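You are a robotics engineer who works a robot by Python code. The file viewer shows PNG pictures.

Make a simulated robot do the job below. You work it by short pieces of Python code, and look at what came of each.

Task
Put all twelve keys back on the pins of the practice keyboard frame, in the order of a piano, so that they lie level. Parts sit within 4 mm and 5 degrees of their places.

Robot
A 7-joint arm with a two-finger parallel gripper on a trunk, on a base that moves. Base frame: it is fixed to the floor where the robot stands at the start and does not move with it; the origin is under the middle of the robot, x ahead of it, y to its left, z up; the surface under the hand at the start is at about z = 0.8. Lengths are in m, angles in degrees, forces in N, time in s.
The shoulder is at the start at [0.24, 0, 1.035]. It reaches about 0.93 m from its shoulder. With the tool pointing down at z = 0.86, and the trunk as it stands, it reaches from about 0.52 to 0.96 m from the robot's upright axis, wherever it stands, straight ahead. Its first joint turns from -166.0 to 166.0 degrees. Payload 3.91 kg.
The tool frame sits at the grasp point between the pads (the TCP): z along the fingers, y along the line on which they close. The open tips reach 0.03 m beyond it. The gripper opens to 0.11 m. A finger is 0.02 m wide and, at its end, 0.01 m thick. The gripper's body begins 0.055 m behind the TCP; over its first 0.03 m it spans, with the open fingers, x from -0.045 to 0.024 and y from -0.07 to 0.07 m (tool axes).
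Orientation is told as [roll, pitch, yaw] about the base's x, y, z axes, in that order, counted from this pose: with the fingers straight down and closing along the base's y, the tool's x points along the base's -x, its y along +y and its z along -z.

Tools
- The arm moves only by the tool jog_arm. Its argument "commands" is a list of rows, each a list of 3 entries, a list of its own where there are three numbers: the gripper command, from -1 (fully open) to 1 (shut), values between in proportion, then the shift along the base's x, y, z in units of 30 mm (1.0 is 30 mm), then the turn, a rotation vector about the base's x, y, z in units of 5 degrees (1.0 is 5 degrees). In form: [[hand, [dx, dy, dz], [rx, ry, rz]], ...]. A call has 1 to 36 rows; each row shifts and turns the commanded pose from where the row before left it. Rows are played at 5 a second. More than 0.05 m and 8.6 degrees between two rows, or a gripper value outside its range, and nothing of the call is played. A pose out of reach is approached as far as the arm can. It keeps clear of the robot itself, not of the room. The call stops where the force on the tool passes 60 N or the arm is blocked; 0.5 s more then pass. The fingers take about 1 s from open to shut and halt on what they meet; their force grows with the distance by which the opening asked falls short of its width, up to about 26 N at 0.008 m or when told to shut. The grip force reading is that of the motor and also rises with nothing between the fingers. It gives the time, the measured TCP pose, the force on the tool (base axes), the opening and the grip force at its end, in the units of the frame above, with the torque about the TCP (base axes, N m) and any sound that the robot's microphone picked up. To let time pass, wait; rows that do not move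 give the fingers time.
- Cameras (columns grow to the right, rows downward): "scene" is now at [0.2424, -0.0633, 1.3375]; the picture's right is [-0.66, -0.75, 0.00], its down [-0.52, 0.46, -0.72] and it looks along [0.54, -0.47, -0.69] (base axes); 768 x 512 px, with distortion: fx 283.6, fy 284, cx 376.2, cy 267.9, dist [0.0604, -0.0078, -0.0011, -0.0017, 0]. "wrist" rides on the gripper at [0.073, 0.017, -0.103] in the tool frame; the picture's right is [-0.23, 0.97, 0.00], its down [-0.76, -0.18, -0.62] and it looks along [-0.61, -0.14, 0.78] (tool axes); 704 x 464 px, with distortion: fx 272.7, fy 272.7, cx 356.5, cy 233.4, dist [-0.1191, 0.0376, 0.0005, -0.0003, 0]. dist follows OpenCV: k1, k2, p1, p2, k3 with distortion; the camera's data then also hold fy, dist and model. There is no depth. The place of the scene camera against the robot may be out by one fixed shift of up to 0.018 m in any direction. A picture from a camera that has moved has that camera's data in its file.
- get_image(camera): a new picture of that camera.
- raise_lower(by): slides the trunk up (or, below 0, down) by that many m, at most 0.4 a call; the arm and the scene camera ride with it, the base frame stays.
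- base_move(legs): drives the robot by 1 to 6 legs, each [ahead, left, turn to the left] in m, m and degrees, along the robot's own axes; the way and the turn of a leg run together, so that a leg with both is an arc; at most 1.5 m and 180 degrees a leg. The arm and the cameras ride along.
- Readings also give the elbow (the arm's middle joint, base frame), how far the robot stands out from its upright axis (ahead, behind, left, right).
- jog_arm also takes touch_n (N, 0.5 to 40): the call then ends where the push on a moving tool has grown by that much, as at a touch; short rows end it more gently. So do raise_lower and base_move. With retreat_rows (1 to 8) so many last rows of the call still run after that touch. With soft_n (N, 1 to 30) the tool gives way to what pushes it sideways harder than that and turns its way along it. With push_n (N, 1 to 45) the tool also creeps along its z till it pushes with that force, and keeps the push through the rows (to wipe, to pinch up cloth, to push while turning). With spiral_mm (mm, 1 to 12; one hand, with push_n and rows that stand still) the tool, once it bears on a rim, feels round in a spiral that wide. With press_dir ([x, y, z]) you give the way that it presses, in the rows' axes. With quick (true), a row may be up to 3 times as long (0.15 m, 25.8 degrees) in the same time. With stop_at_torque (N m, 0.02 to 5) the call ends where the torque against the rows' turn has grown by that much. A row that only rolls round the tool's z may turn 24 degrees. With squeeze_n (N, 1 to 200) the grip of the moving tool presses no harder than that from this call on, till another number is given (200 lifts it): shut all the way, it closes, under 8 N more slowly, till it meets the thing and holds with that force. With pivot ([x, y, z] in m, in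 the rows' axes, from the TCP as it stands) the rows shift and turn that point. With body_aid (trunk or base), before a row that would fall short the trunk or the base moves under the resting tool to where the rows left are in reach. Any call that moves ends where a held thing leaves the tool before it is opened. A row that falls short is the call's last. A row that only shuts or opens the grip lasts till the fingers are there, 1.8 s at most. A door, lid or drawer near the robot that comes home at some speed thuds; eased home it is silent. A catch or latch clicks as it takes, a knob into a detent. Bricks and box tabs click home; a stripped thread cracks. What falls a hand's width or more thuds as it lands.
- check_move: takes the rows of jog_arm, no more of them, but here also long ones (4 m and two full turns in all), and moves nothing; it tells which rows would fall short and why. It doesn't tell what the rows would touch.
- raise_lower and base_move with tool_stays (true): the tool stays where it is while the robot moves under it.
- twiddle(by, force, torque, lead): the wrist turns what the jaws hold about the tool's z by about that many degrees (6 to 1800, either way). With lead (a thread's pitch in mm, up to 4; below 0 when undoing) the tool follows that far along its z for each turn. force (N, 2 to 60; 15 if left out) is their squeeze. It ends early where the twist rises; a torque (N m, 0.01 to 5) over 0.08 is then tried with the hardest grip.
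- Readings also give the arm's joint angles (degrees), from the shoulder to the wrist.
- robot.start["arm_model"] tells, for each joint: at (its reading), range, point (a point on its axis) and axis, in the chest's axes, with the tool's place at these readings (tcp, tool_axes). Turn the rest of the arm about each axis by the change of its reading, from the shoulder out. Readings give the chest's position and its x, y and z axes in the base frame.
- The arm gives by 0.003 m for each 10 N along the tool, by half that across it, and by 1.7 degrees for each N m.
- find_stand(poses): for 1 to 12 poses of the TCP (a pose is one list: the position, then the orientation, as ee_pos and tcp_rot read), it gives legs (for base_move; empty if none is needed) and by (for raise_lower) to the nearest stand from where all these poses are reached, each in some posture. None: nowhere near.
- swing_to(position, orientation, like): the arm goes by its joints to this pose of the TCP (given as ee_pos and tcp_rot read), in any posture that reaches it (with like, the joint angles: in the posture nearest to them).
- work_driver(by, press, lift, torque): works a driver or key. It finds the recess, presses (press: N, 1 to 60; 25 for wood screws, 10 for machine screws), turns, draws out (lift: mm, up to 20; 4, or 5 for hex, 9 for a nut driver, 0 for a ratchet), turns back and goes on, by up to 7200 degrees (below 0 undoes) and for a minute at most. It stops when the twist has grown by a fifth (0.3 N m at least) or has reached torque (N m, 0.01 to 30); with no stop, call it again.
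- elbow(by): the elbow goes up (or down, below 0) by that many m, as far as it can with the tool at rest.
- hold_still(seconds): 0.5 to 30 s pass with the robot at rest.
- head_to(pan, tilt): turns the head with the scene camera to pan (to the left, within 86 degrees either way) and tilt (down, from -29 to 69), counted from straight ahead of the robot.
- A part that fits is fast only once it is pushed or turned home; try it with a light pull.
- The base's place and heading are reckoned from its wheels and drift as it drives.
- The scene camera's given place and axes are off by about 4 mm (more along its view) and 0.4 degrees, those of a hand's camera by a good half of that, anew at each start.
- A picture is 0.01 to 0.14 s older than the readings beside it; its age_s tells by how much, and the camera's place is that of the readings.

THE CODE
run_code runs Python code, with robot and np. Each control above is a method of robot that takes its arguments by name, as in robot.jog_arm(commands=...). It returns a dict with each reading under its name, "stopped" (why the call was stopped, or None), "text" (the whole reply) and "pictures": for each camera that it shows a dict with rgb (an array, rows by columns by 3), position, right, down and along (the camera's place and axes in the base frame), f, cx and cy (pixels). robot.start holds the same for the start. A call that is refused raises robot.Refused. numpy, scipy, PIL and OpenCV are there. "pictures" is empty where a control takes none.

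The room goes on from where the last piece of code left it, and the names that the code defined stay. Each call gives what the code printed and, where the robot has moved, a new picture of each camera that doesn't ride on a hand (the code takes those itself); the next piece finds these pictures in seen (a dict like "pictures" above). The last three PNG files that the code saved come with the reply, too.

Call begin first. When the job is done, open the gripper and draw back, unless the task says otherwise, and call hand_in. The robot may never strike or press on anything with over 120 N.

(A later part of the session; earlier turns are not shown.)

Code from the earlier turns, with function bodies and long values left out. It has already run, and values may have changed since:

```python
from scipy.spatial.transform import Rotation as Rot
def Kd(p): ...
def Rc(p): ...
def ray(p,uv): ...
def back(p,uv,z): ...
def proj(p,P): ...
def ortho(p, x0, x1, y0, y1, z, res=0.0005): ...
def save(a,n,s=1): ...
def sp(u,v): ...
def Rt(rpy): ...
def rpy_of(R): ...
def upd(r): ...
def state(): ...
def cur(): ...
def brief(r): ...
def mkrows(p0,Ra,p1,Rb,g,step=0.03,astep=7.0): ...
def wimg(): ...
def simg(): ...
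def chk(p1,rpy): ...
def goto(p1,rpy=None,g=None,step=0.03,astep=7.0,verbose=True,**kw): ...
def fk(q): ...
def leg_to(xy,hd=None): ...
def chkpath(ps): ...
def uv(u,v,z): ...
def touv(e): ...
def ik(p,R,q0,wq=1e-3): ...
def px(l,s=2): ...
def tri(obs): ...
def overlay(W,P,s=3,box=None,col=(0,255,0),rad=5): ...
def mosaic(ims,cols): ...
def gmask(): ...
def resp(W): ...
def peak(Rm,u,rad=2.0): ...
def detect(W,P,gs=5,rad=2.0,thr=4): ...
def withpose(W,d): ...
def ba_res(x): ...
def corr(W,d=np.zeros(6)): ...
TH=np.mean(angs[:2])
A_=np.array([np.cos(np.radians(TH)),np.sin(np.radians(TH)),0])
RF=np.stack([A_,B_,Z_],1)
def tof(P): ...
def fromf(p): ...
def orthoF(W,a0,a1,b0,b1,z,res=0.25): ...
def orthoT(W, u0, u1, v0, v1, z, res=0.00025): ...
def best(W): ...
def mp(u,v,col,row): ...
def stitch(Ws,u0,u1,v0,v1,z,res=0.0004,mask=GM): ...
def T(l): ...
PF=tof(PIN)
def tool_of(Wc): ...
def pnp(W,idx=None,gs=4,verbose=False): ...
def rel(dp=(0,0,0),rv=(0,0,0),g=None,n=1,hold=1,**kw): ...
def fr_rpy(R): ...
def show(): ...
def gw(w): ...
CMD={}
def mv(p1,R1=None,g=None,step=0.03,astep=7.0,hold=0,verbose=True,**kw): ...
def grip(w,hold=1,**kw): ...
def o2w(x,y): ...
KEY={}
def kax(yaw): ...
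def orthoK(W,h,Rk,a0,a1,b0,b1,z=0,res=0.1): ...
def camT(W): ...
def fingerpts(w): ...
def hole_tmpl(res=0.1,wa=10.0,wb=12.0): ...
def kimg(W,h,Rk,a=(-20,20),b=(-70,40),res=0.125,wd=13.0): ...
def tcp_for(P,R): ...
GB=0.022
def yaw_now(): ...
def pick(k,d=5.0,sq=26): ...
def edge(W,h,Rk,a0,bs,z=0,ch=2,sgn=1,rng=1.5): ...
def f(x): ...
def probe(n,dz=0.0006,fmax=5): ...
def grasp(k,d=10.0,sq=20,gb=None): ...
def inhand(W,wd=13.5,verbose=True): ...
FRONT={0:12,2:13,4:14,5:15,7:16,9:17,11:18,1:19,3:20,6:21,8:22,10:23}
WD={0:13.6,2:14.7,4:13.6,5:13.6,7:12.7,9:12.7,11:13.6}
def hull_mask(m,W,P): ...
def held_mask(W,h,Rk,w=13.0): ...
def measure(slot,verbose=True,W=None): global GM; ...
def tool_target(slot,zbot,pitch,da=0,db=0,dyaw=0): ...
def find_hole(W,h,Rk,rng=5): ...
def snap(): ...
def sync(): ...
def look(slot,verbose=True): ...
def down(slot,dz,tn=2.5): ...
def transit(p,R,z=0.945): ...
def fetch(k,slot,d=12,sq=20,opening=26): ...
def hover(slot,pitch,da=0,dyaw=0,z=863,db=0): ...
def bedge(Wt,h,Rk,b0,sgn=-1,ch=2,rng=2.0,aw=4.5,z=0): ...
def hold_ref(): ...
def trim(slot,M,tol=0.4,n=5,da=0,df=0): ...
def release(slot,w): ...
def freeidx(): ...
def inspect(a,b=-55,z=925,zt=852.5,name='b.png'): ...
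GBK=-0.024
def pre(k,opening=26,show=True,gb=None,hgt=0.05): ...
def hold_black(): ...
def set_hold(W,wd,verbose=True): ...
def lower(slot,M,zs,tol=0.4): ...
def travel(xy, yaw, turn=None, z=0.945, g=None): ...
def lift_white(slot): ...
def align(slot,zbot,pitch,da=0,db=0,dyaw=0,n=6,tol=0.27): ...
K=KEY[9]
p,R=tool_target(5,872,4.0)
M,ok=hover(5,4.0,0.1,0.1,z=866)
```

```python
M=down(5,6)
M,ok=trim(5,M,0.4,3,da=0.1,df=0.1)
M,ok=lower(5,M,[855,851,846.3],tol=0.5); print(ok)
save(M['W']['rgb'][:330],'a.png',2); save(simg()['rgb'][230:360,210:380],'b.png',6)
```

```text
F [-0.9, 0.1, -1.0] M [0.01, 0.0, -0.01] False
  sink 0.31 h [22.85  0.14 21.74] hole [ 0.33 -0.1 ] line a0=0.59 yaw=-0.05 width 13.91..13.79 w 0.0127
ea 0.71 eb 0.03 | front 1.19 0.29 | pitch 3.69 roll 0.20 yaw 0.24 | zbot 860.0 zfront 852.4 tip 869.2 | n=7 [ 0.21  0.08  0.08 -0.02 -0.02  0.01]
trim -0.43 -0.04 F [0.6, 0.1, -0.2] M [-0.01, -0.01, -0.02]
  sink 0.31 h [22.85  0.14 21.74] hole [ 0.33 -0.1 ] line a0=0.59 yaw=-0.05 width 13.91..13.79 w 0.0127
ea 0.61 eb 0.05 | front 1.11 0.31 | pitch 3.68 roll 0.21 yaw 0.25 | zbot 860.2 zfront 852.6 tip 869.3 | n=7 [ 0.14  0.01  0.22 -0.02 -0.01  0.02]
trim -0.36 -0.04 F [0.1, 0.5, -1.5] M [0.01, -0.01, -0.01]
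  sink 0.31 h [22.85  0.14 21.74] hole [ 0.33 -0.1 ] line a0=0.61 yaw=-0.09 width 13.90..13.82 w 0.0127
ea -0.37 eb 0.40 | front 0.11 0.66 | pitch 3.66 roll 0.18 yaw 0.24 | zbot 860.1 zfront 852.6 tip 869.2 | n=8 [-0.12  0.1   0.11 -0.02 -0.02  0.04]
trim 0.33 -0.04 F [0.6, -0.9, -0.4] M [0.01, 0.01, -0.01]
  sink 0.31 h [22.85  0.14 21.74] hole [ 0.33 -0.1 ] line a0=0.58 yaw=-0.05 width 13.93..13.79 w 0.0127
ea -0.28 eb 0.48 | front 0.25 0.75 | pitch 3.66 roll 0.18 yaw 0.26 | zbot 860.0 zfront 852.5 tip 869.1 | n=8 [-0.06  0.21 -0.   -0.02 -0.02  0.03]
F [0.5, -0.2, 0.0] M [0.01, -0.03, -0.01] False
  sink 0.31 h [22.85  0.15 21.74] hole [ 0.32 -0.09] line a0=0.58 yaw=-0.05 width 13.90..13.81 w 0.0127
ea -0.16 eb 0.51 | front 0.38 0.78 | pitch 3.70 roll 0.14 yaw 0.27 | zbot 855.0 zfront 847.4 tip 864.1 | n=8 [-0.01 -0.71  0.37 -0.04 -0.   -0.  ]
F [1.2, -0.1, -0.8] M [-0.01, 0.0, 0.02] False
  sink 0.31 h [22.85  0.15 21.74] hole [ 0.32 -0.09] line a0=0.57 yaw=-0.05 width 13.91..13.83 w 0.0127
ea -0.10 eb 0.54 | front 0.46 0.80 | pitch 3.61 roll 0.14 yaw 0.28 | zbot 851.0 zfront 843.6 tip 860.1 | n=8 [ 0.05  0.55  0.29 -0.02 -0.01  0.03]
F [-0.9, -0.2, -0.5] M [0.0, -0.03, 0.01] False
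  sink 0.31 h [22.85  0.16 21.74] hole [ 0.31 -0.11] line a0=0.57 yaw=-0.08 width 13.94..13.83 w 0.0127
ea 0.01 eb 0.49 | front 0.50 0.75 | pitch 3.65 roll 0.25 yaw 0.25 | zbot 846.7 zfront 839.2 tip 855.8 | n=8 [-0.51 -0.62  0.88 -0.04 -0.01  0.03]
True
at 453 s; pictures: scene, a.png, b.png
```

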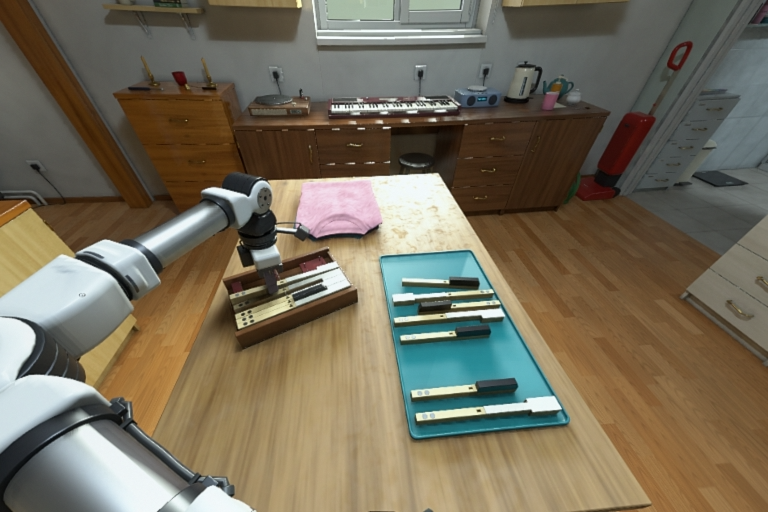

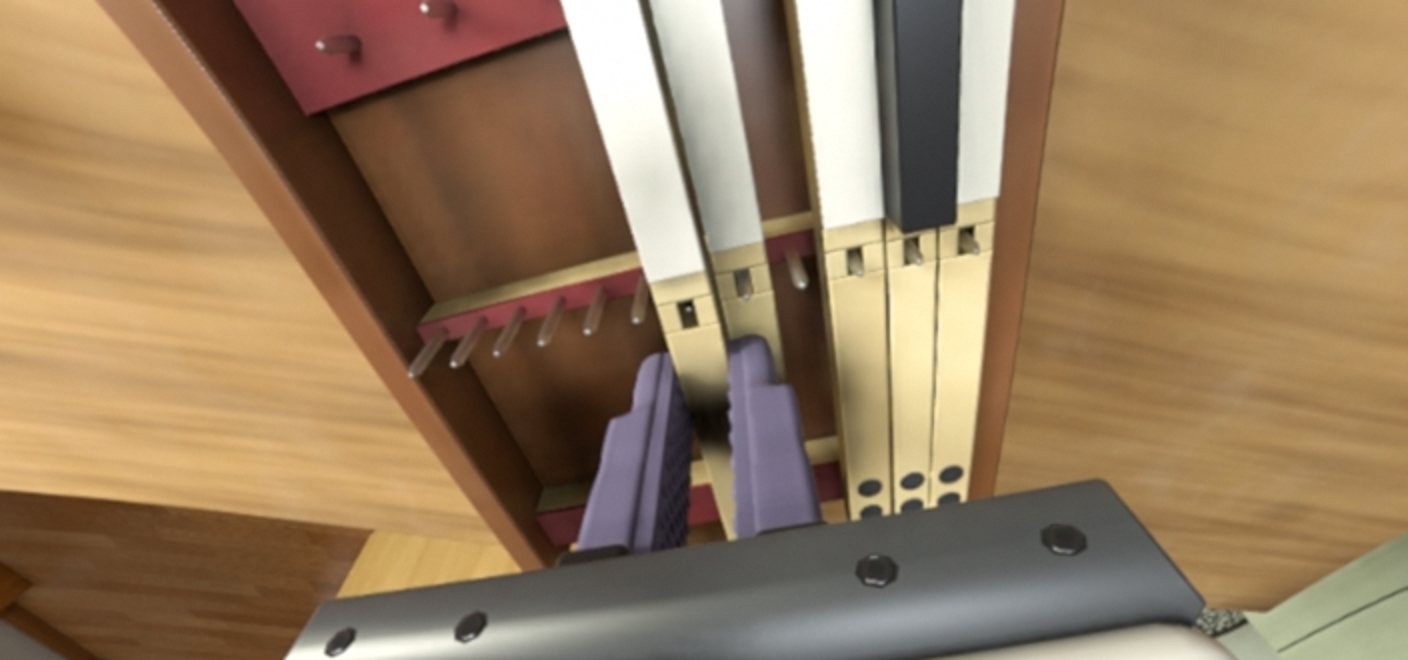

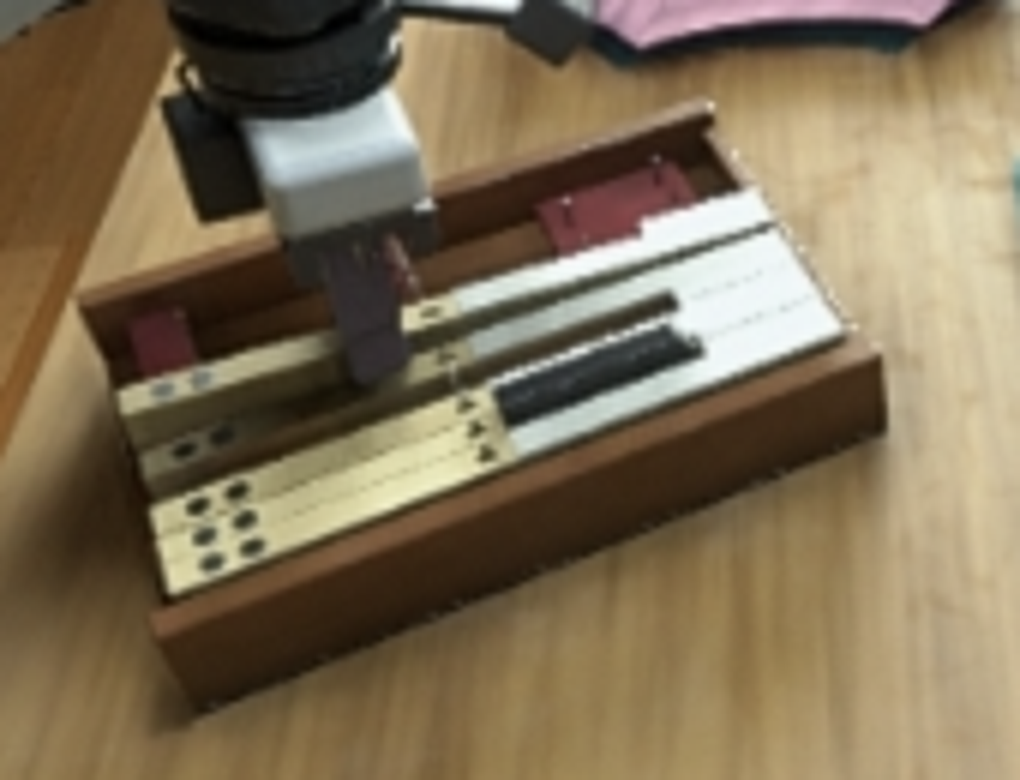

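```python
piv=fromf([PF[5,0],12,855]); Rz=Rot.from_rotvec(RF@np.array([1.4,0,-0.06]),degrees=True).as_matrix()
r=mv(piv+Rz@(CMD['p']-piv),Rz@CMD['R'],astep=0.35,hold=2,verbose=False); print(r['contact_force'],r['moment']); M=look(5)
M=down(5,0.8,2)
```

```text
[0.3, -0.1, -0.9] [-0.02, 0.02, 0.0]
  sink 0.31 h [22.85  0.18 21.74] hole [ 0.3  -0.08] line a0=0.54 yaw=-0.05 width 13.95..13.82 w 0.0127
ea 0.03 eb 0.96 | front 0.62 1.50 | pitch 5.35 roll -0.06 yaw 0.29 | zbot 845.6 zfront 834.6 tip 855.3 | n=8 [-0.23  0.07  0.37 -0.02 -0.02  0.06]
F [1.1, 0.4, -0.1] M [0.02, 0.0, 0.01] False
  sink 0.31 h [22.85  0.17 21.74] hole [ 0.31 -0.09] line a0=0.54 yaw=-0.05 width 13.97..13.80 w 0.0127
ea -0.24 eb 0.14 | front 0.48 0.69 | pitch 5.39 roll -0.19 yaw 0.34 | zbot 845.4 zfront 834.3 tip 855.1 | n=8 [-0.45 -0.05 -0.24 -0.03  0.01 -0.  ]
at 455 s; pictures: scene
```

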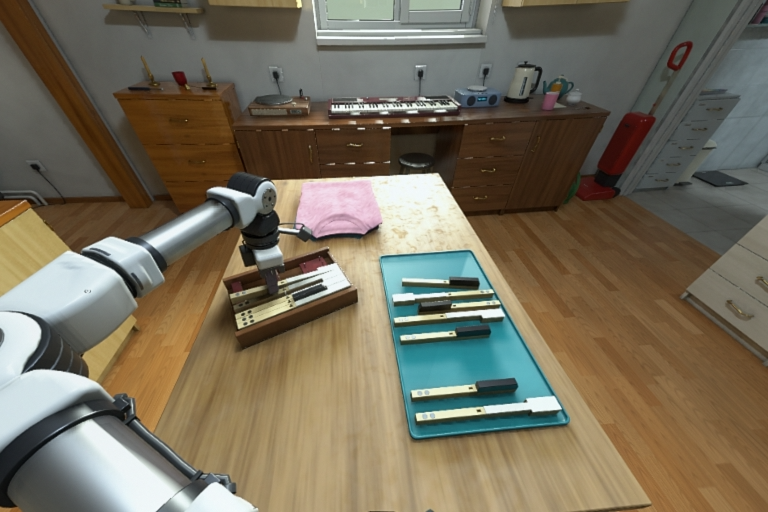

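```python
for i in range(3):
    if M['rv'][2]<0.12: break
    H=fromf(M['H']); Rz=Rot.from_euler('z',-0.12,degrees=True).as_matrix()
    r=mv(H+Rz@(CMD['p']-H)+A_*0.0001,Rz@CMD['R'],hold=2,verbose=False); print(r['contact_force'],r['moment']); M=look(5)
Wrel=release(5,17.5); Wi=inspect(0); save(simg()['rgb'][230:360,210:380],'a.png',6)
```

```text
[1.1, -0.5, 0.2] [0.0, -0.04, 0.08]
  sink 0.31 h [22.85  0.17 21.74] hole [ 0.3  -0.09] line a0=0.55 yaw=-0.05 width 13.98..13.81 w 0.0127
ea -0.11 eb 0.19 | front -0.21 0.67 | pitch 5.20 roll -0.14 yaw -0.05 | zbot 845.0 zfront 834.3 tip 854.6 | n=8 [ 0.58 -0.44  0.15 -0.04 -0.04  0.06]
t=456.8 pos=[0.7944, -0.2261, 0.886] rot=[-0.2, -5.3, 96.9] F=[0.1, -0.3, -0.1] M=[0.02, 0.01, -0.02] w=0.0179 ff=0.0 stop=None
up F [-0.5, -0.1, -0.8]
pnp [ 0.5416  0.7212  0.4722  0.011  -0.0045  0.07  ] 14
at 460 s; pictures: scene, b.png, a.png
```

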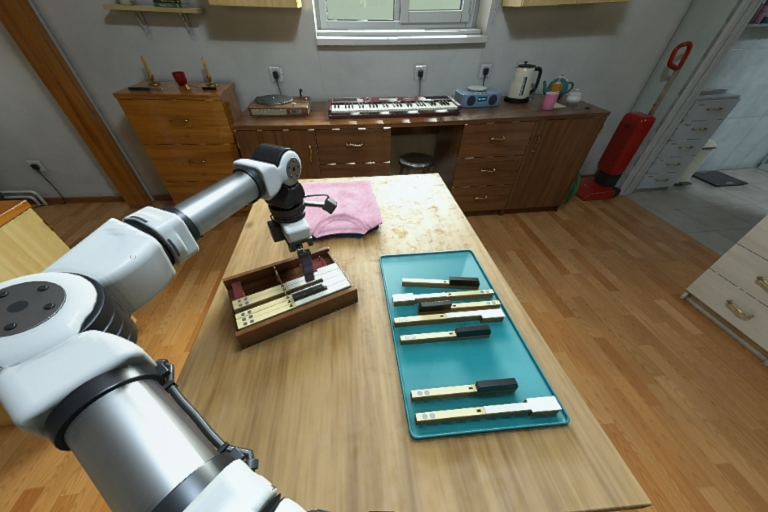

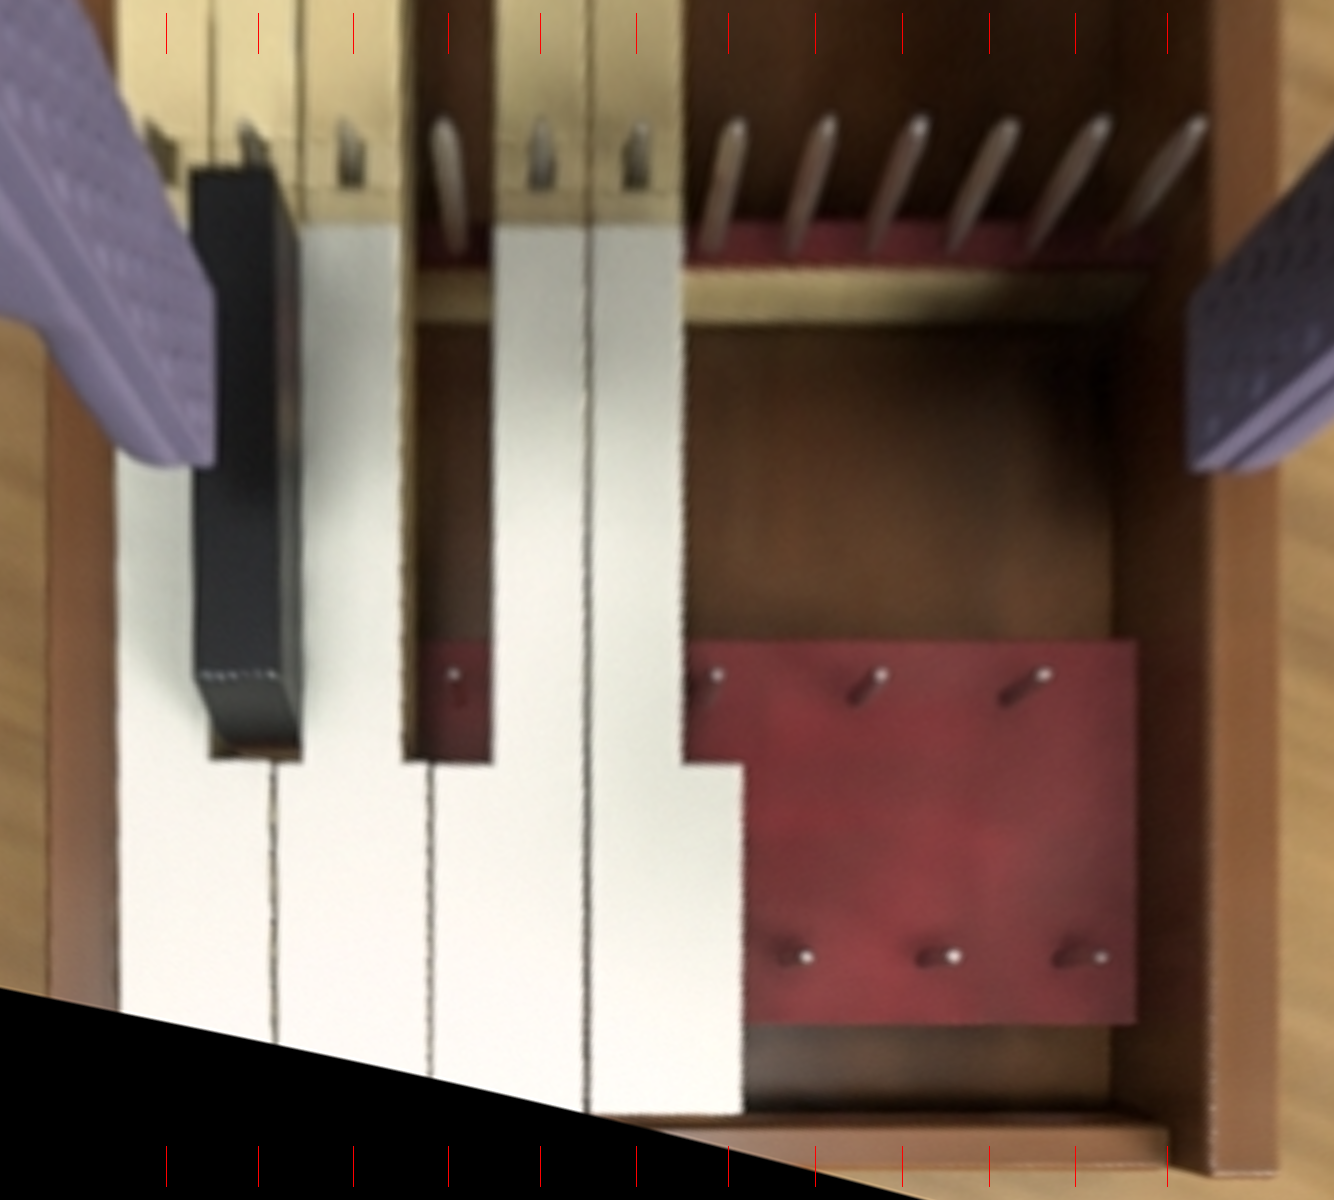

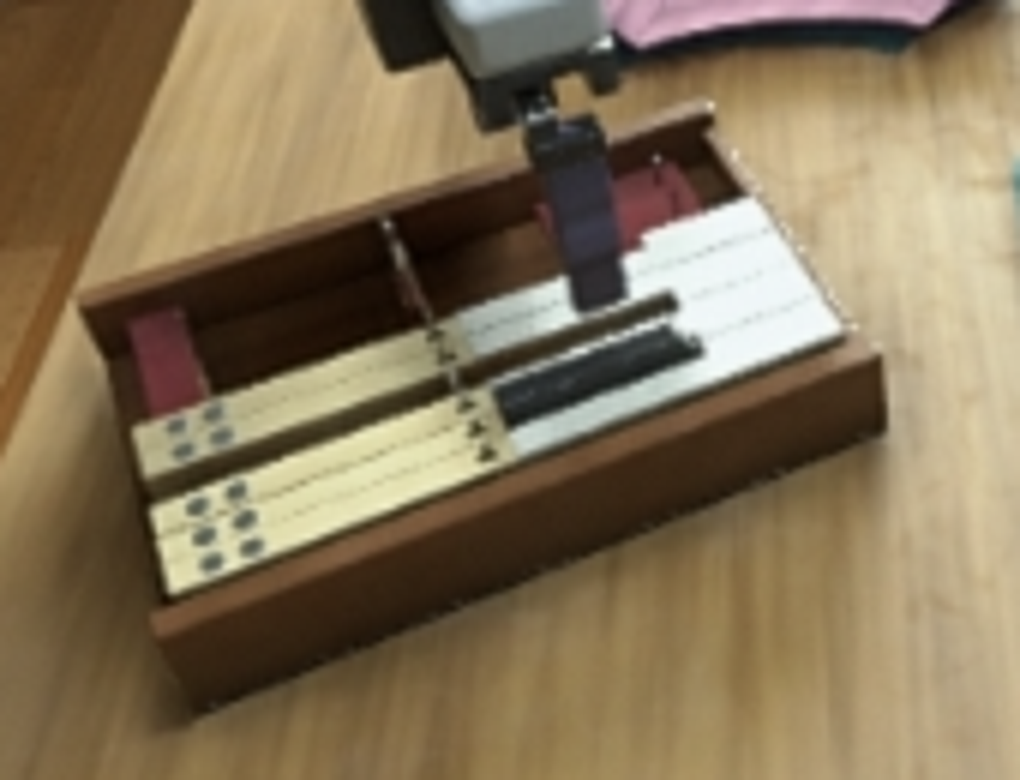

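```python
def fetch_black(k,turn=None):
    K=KEY[k]; Rk=kax(K['yaw']); travel(K['h']+Rk[:,1]*GB,K['yaw'],turn=turn,g=gw(26))
    pre(k,26,hgt=0.06)
    mv(CMD['p']+Rk[:,1]*(GBK-GB),hold=3,verbose=False); Wb=best(snap()); K['off']=0.5*(K['off']+CMD['p']-tool_of(Wb)[0])*[1,1,1.6]
    grasp(k,-2.3,22,gb=GBK); hold_black()
    r=mv(CMD['p']+[0,0,0.006],step=0.002,verbose=False); set_hold(snap(),0)
    r=mv(CMD['p']+[0,0,0.035],step=0.008,verbose=False)
    if r['bad']: raise RuntimeError('lift')
    set_hold(snap(),0)
fetch_black(1)
M,ok=hover(3,2.5,0,0,db=0.4)
save(M['W']['rgb'][:330],'a.png',2)
```

```text
q [-38.8, 107.6, 75.8, 136.0, 67.9, 87.2, -10.3]
hole [ 0.78 -0.  ] 0.984 q [-37.3 104.2  86.5 138.6  78.   82.  -11.8]
off [0.09 1.01 0.21] [-0.29  0.22  0.21]
t=470.4 pos=[0.4298, -0.5494, 0.855] rot=[0.0, 0.1, 74.4] F=[-0.8, 0.5, -0.5] M=[0.0, 0.01, -0.01] w=0.0115 ff=20.7 stop=None
depth -2.89 [-0.012   0.151  74.3466]
  black front -81.25 (170) back -9.40 (78)
  black front -81.25 (190) back -9.40 (84) far edge 5.66..6.81 (30) w 0.0115
  black front -81.25 (194) back -9.40 (88) far edge 6.38..6.48 (30) w 0.0115
  black front -81.40 (23) back -9.45 (113) far edge 6.18..6.17 (181) w 0.0115
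ea -0.48 eb -0.43 | front -0.42 -0.34 | pitch 2.79 roll -0.35 yaw 0.04 | zbot 869.4 zfront 865.8 tip 889.1 | n=11 [ 0.07 -0.9   0.32 -0.04 -0.02  0.02]
  black front -81.40 (18) back -9.45 (102) far edge 6.19..6.18 (157) w 0.0115
ea 0.18 eb 0.74 | front 0.24 0.83 | pitch 2.78 roll -0.32 yaw 0.03 | zbot 863.1 zfront 859.6 tip 882.8 | n=11 [ 0.01  0.14  0.03 -0.02 -0.02  0.06]
aligned True
at 481 s; pictures: scene, pre.png, a.png
```

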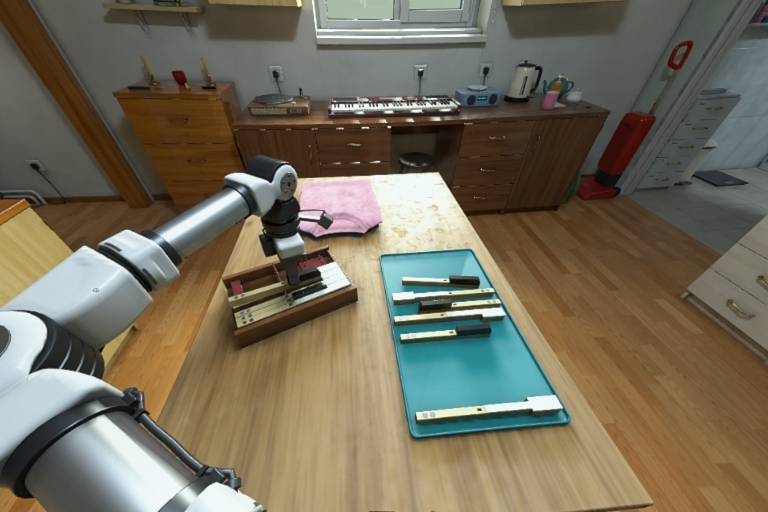

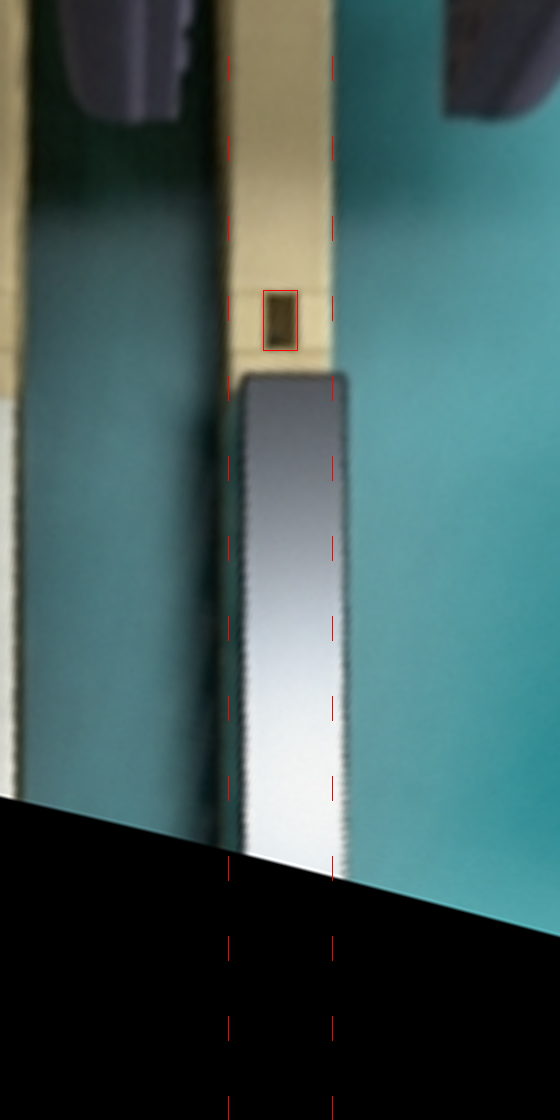

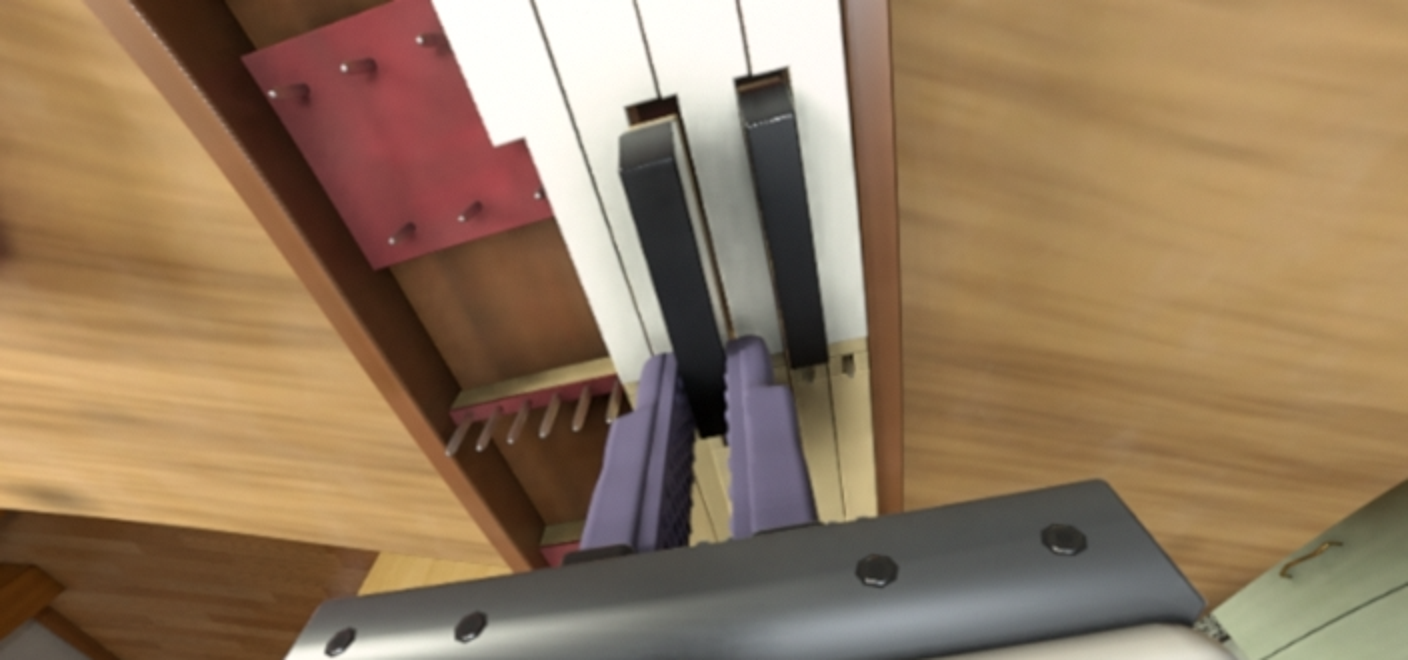

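```python
M,ok=lower(3,M,[857,851,845.5,840,836],tol=0.5); print(ok)
if ok:
    Wrel=release(3,16); Wi=inspect(0); save(simg()['rgb'][230:360,210:380],'a.png',6)
```

```text
F [-0.4, -0.5, -0.2] M [-0.01, 0.0, 0.0] False
  black front -81.40 (15) back -9.45 (94) far edge 6.21..6.16 (144) w 0.0115
ea 0.39 eb 0.61 | front 0.45 0.69 | pitch 2.75 roll -0.26 yaw 0.04 | zbot 857.2 zfront 853.7 tip 876.9 | n=11 [-0.48  0.85  1.1   0.03 -0.    0.04]
F [0.6, -0.2, -1.0] M [-0.06, 0.0, 0.03] False
  black front -81.35 (13) back -9.45 (99) far edge 6.19..6.18 (150) w 0.0115
ea 0.54 eb 0.56 | front 0.52 0.64 | pitch 2.70 roll -0.39 yaw -0.02 | zbot 851.8 zfront 848.3 tip 871.5 | n=11 [-0.01 -0.1   0.35 -0.02 -0.01  0.07]
trim -0.38 0 F [0.5, 0.3, -1.3] M [-0.02, 0.0, -0.04]
  black front -81.40 (14) back -9.45 (99) far edge 6.19..6.18 (151) w 0.0115
ea -0.31 eb 0.99 | front -0.30 1.07 | pitch 2.66 roll -0.28 yaw 0.00 | zbot 851.8 zfront 848.4 tip 871.5 | n=11 [ 0.46 -0.28  0.5  -0.04 -0.02  0.16]
F [-0.3, 0.0, -0.2] M [-0.01, 0.01, 0.0] False
  black front -81.40 (13) back -9.45 (100) far edge 6.20..6.16 (148) w 0.0115
ea -0.16 eb 0.95 | front -0.15 1.03 | pitch 2.65 roll -0.33 yaw 0.00 | zbot 844.9 zfront 841.5 tip 864.6 | n=11 [-0.75 -0.27  0.85 -0.01 -0.01  0.06]
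F [-0.9, -0.1, -1.1] M [-0.04, 0.0, -0.02] False
  black front -81.35 (11) back -9.45 (95) far edge 6.19..6.19 (137) w 0.0115
ea 0.21 eb 0.58 | front 0.31 0.66 | pitch 2.73 roll -0.29 yaw 0.08 | zbot 839.7 zfront 836.2 tip 859.4 | n=11 [-0.01  0.59  0.23 -0.01 -0.03  0.03]
F [-1.0, 1.0, -0.3] M [0.02, -0.03, -0.03] False
  black front -81.40 (13) back -9.45 (91) far edge 6.19..6.19 (144) w 0.0115
ea 0.34 eb 0.55 | front 0.42 0.63 | pitch 2.70 roll -0.32 yaw 0.06 | zbot 836.8 zfront 833.4 tip 856.6 | n=11 [-0.09  0.41  0.37 -0.03 -0.02  0.11]
True
t=490.5 pos=[0.7721, -0.2742, 0.8866] rot=[0.1, -2.9, 97.2] F=[0.7, -0.3, 0.1] M=[-0.01, 0.02, -0.02] w=0.0181 ff=0.1 stop=None
up F [0.0, 0.8, -0.3]
pnp [ 0.0995 -0.2832  0.9344  0.0025  0.001  -0.0104] 12
at 494 s; pictures: scene, b.png, a.png
```

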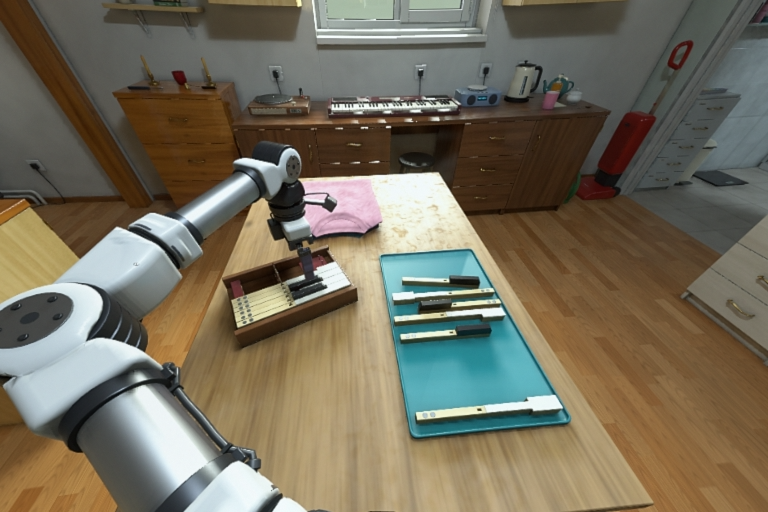

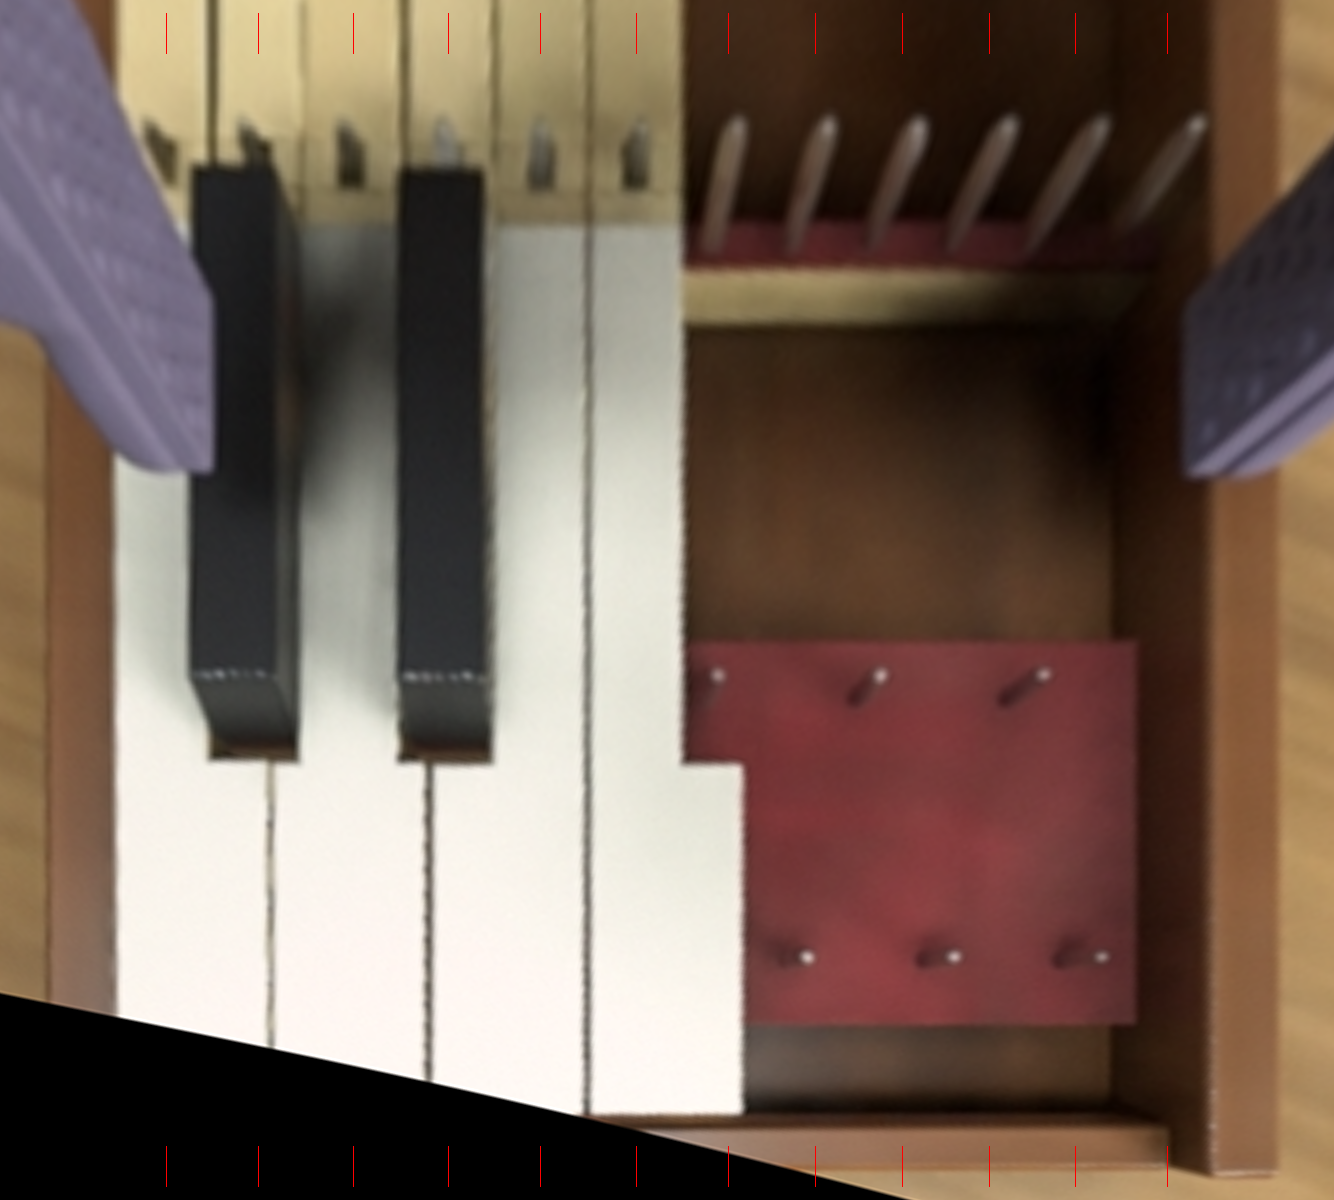

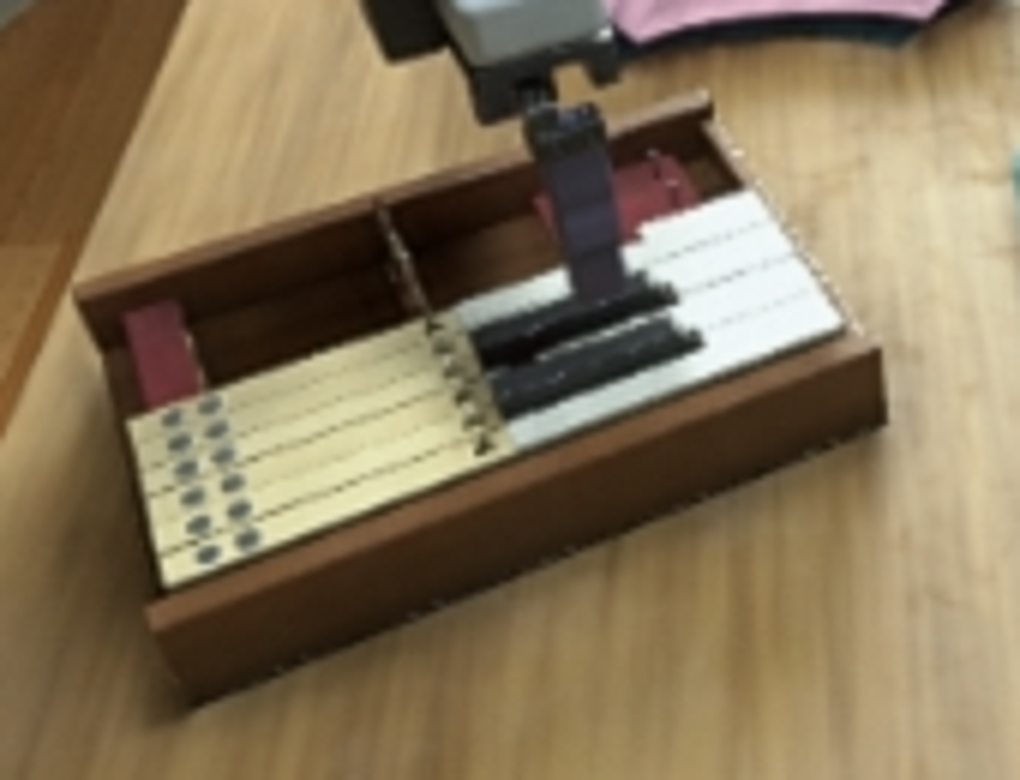

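```python
def fetch_white(k,slot,d=11,turn=None,opening=26):
    K=KEY[k]; travel(K['h']+kax(K['yaw'])[:,1]*GB,K['yaw'],turn=turn,g=gw(opening))
    pre(k,opening,hgt=0.05); K['off'][2]*=1.3
    grasp(k,d,20); lift_white(slot)
fetch_white(0,7)
M,ok=hover(7,2.0,0.1,0.1)
save(M['W']['rgb'][:330],'a.png',2)
```

```text
q [-38.5, 108.7, 72.5, 141.4, 65.2, 86.0, -16.1]
hole [-0.37 -0.2 ] 0.981 q [-36.3 105.5  86.6 144.6  78.4  79.6 -18.9]
off [ 0.99 -1.38  0.35] [-0.    0.3   0.01]
t=504.8 pos=[0.4041, -0.495, 0.8409] rot=[0.3, 0.1, 74.2] F=[-0.7, -0.1, 0.5] M=[0.02, 0.01, 0.01] w=0.0109 ff=17.9 stop=None
depth 10.38 [ 0.2848  0.0398 74.0717]
  ivory edge at -9.95
  sink 0.00 h [20.99  0.18 21.62] hole [0.03 0.11] line a0=0.22 yaw=-0.10 width 12.36..12.30 w 0.0109
  sink 0.00 h [20.99  0.2  21.62] hole [0.01 0.1 ] line a0=0.20 yaw=-0.07 width 12.35..12.29 w 0.0109
  sink 0.15 h [20.99  0.12 21.76] hole [ 0.06 -0.25] line a0=0.32 yaw=-0.14 width 12.40..12.41 w 0.0109
ea -1.38 eb 1.31 | front -1.37 1.37 | pitch 1.81 roll 0.12 yaw 0.01 | zbot 868.5 zfront 864.8 tip 876.9 | n=5 [-0.36 -0.13 -0.35 -0.01  0.01  0.01]
  sink 0.15 h [20.99  0.11 21.76] hole [ 0.06 -0.24] line a0=0.32 yaw=-0.12 width 12.42..12.36 w 0.0109
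ea -0.15 eb -0.51 | front -0.10 -0.44 | pitch 1.90 roll 0.02 yaw 0.03 | zbot 863.6 zfront 859.7 tip 872.0 | n=5 [ 0.69  0.03  0.19 -0.01 -0.02  0.03]
aligned True
at 517 s; pictures: scene, pre.png, a.png
```

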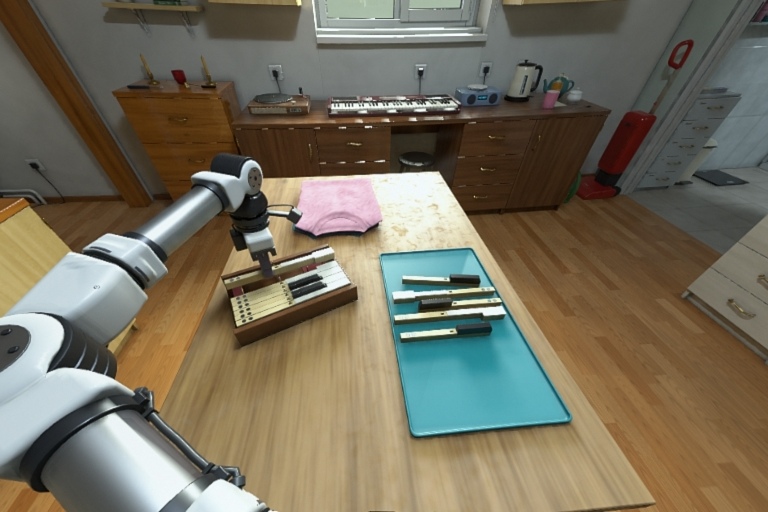

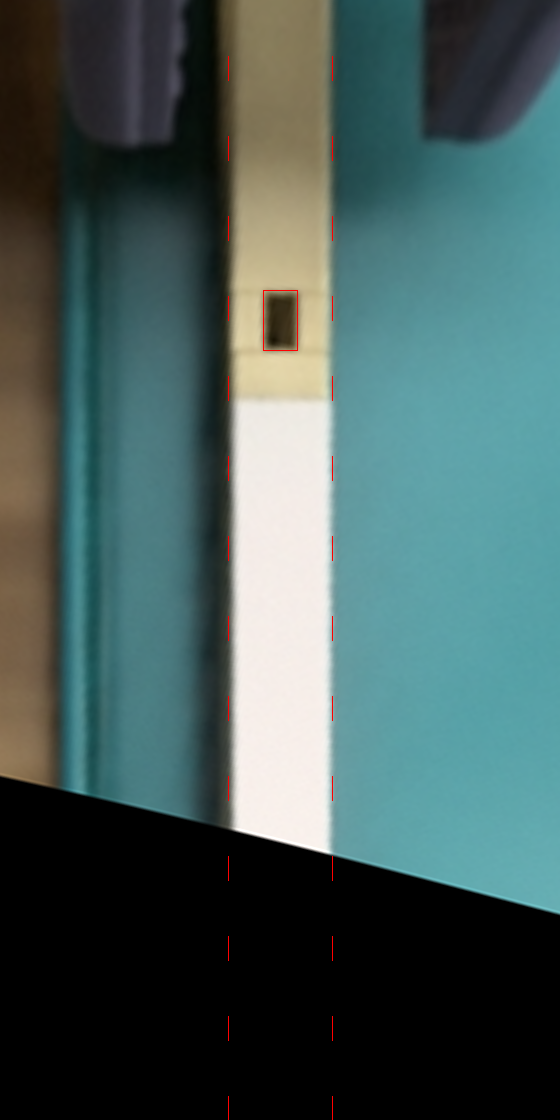

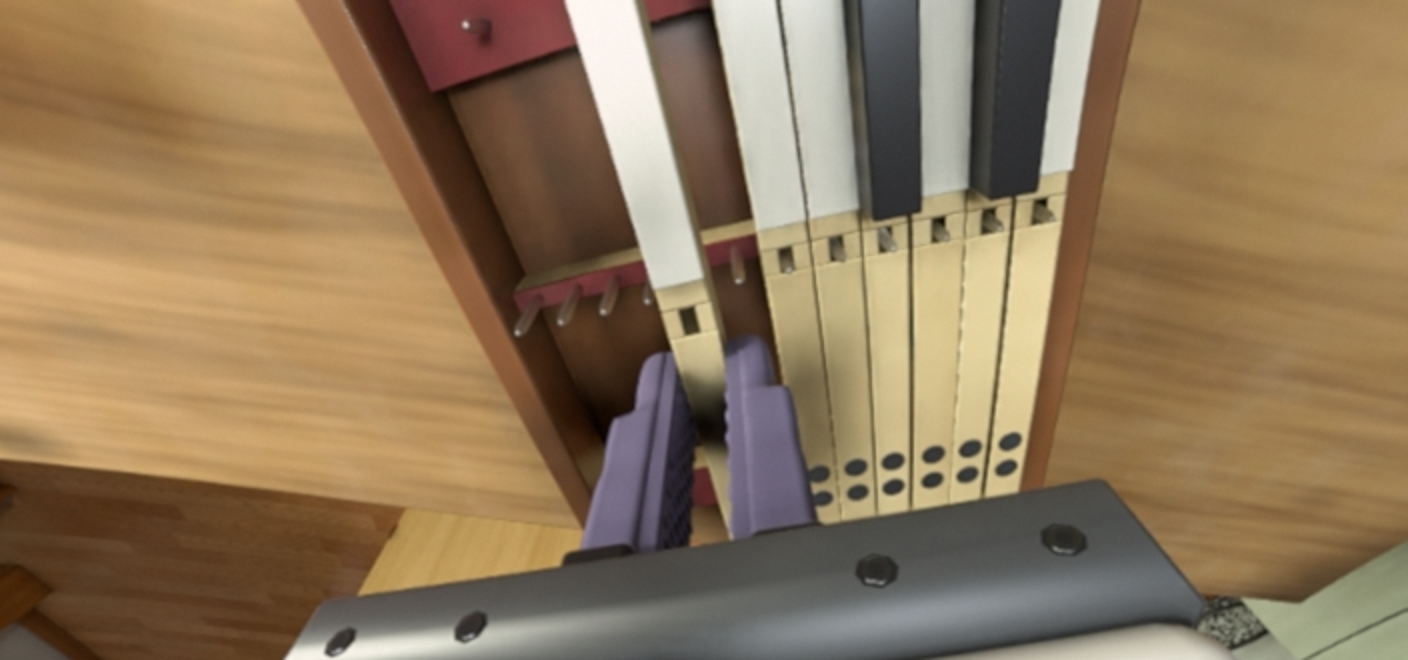

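```python
WD[7]=WD[9]=12.3
M,ok=lower(7,M,[857,851,846.5,841,835.3],tol=0.5); print(ok)
if ok:
    Wrel=release(7,16.6); Wi=inspect(20); save(simg()['rgb'][230:360,210:380],'a.png',6)
```

```text
F [-0.4, 0.0, -0.3] M [0.01, -0.01, -0.03] False
  sink 0.15 h [20.99  0.12 21.76] hole [ 0.07 -0.24] line a0=0.31 yaw=-0.08 width 12.39..12.34 w 0.0109
ea 0.22 eb -0.55 | front 0.29 -0.48 | pitch 1.86 roll -0.02 yaw 0.03 | zbot 857.7 zfront 853.9 tip 866.1 | n=5 [ 0.28  0.71  1.15 -0.   -0.01  0.01]
F [0.0, 0.6, 0.5] M [-0.01, -0.01, 0.02] False
  sink 0.15 h [20.99  0.11 21.76] hole [ 0.08 -0.24] line a0=0.32 yaw=-0.10 width 12.41..12.34 w 0.0109
ea -0.21 eb -0.51 | front -0.00 -0.44 | pitch 1.94 roll 0.12 yaw 0.10 | zbot 851.0 zfront 847.0 tip 859.5 | n=6 [ 0.48 -0.94  0.43 -0.02 -0.01  0.  ]
F [-0.9, -0.5, -0.2] M [0.02, -0.04, 0.01] False
  sink 0.15 h [20.99  0.12 21.76] hole [ 0.06 -0.24] line a0=0.30 yaw=-0.07 width 12.43..12.32 w 0.0109
ea -0.11 eb -0.25 | front 0.01 -0.18 | pitch 1.95 roll 0.02 yaw 0.06 | zbot 846.0 zfront 842.0 tip 854.5 | n=6 [-0.88 -0.07  0.26 -0.01 -0.    0.02]
F [0.5, -0.4, -0.8] M [0.01, 0.0, -0.01] False
  sink 0.15 h [20.99  0.12 21.76] hole [ 0.06 -0.24] line a0=0.29 yaw=-0.03 width 12.44..12.29 w 0.0109
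ea -0.12 eb -0.31 | front 0.21 -0.25 | pitch 1.79 roll 0.12 yaw 0.16 | zbot 841.4 zfront 837.7 tip 849.8 | n=6 [ 0.42 -0.05  0.56 -0.01 -0.01  0.  ]
F [-0.8, -0.6, -0.2] M [-0.01, 0.02, -0.01] False
  sink 0.15 h [20.99  0.1  21.76] hole [ 0.08 -0.29] line a0=0.31 yaw=-0.04 width 12.44..12.29 w 0.0109
ea 0.06 eb -0.27 | front 0.27 -0.20 | pitch 1.86 roll 0.13 yaw 0.11 | zbot 835.9 zfront 832.1 tip 844.3 | n=6 [ 0.42 -0.88  1.35 -0.03 -0.02  0.03]
True
t=525.2 pos=[0.8197, -0.2216, 0.8756] rot=[0.2, -1.9, 97.2] F=[-0.1, 0.7, 0.6] M=[-0.01, 0.03, 0.0] w=0.016 ff=0.0 stop=None
up F [0.7, 0.0, 0.1]
pnp [ 0.2905  0.3832  0.2812  0.017   0.0001 -0.0071] 9
at 529 s; pictures: scene, b.png, a.png
```

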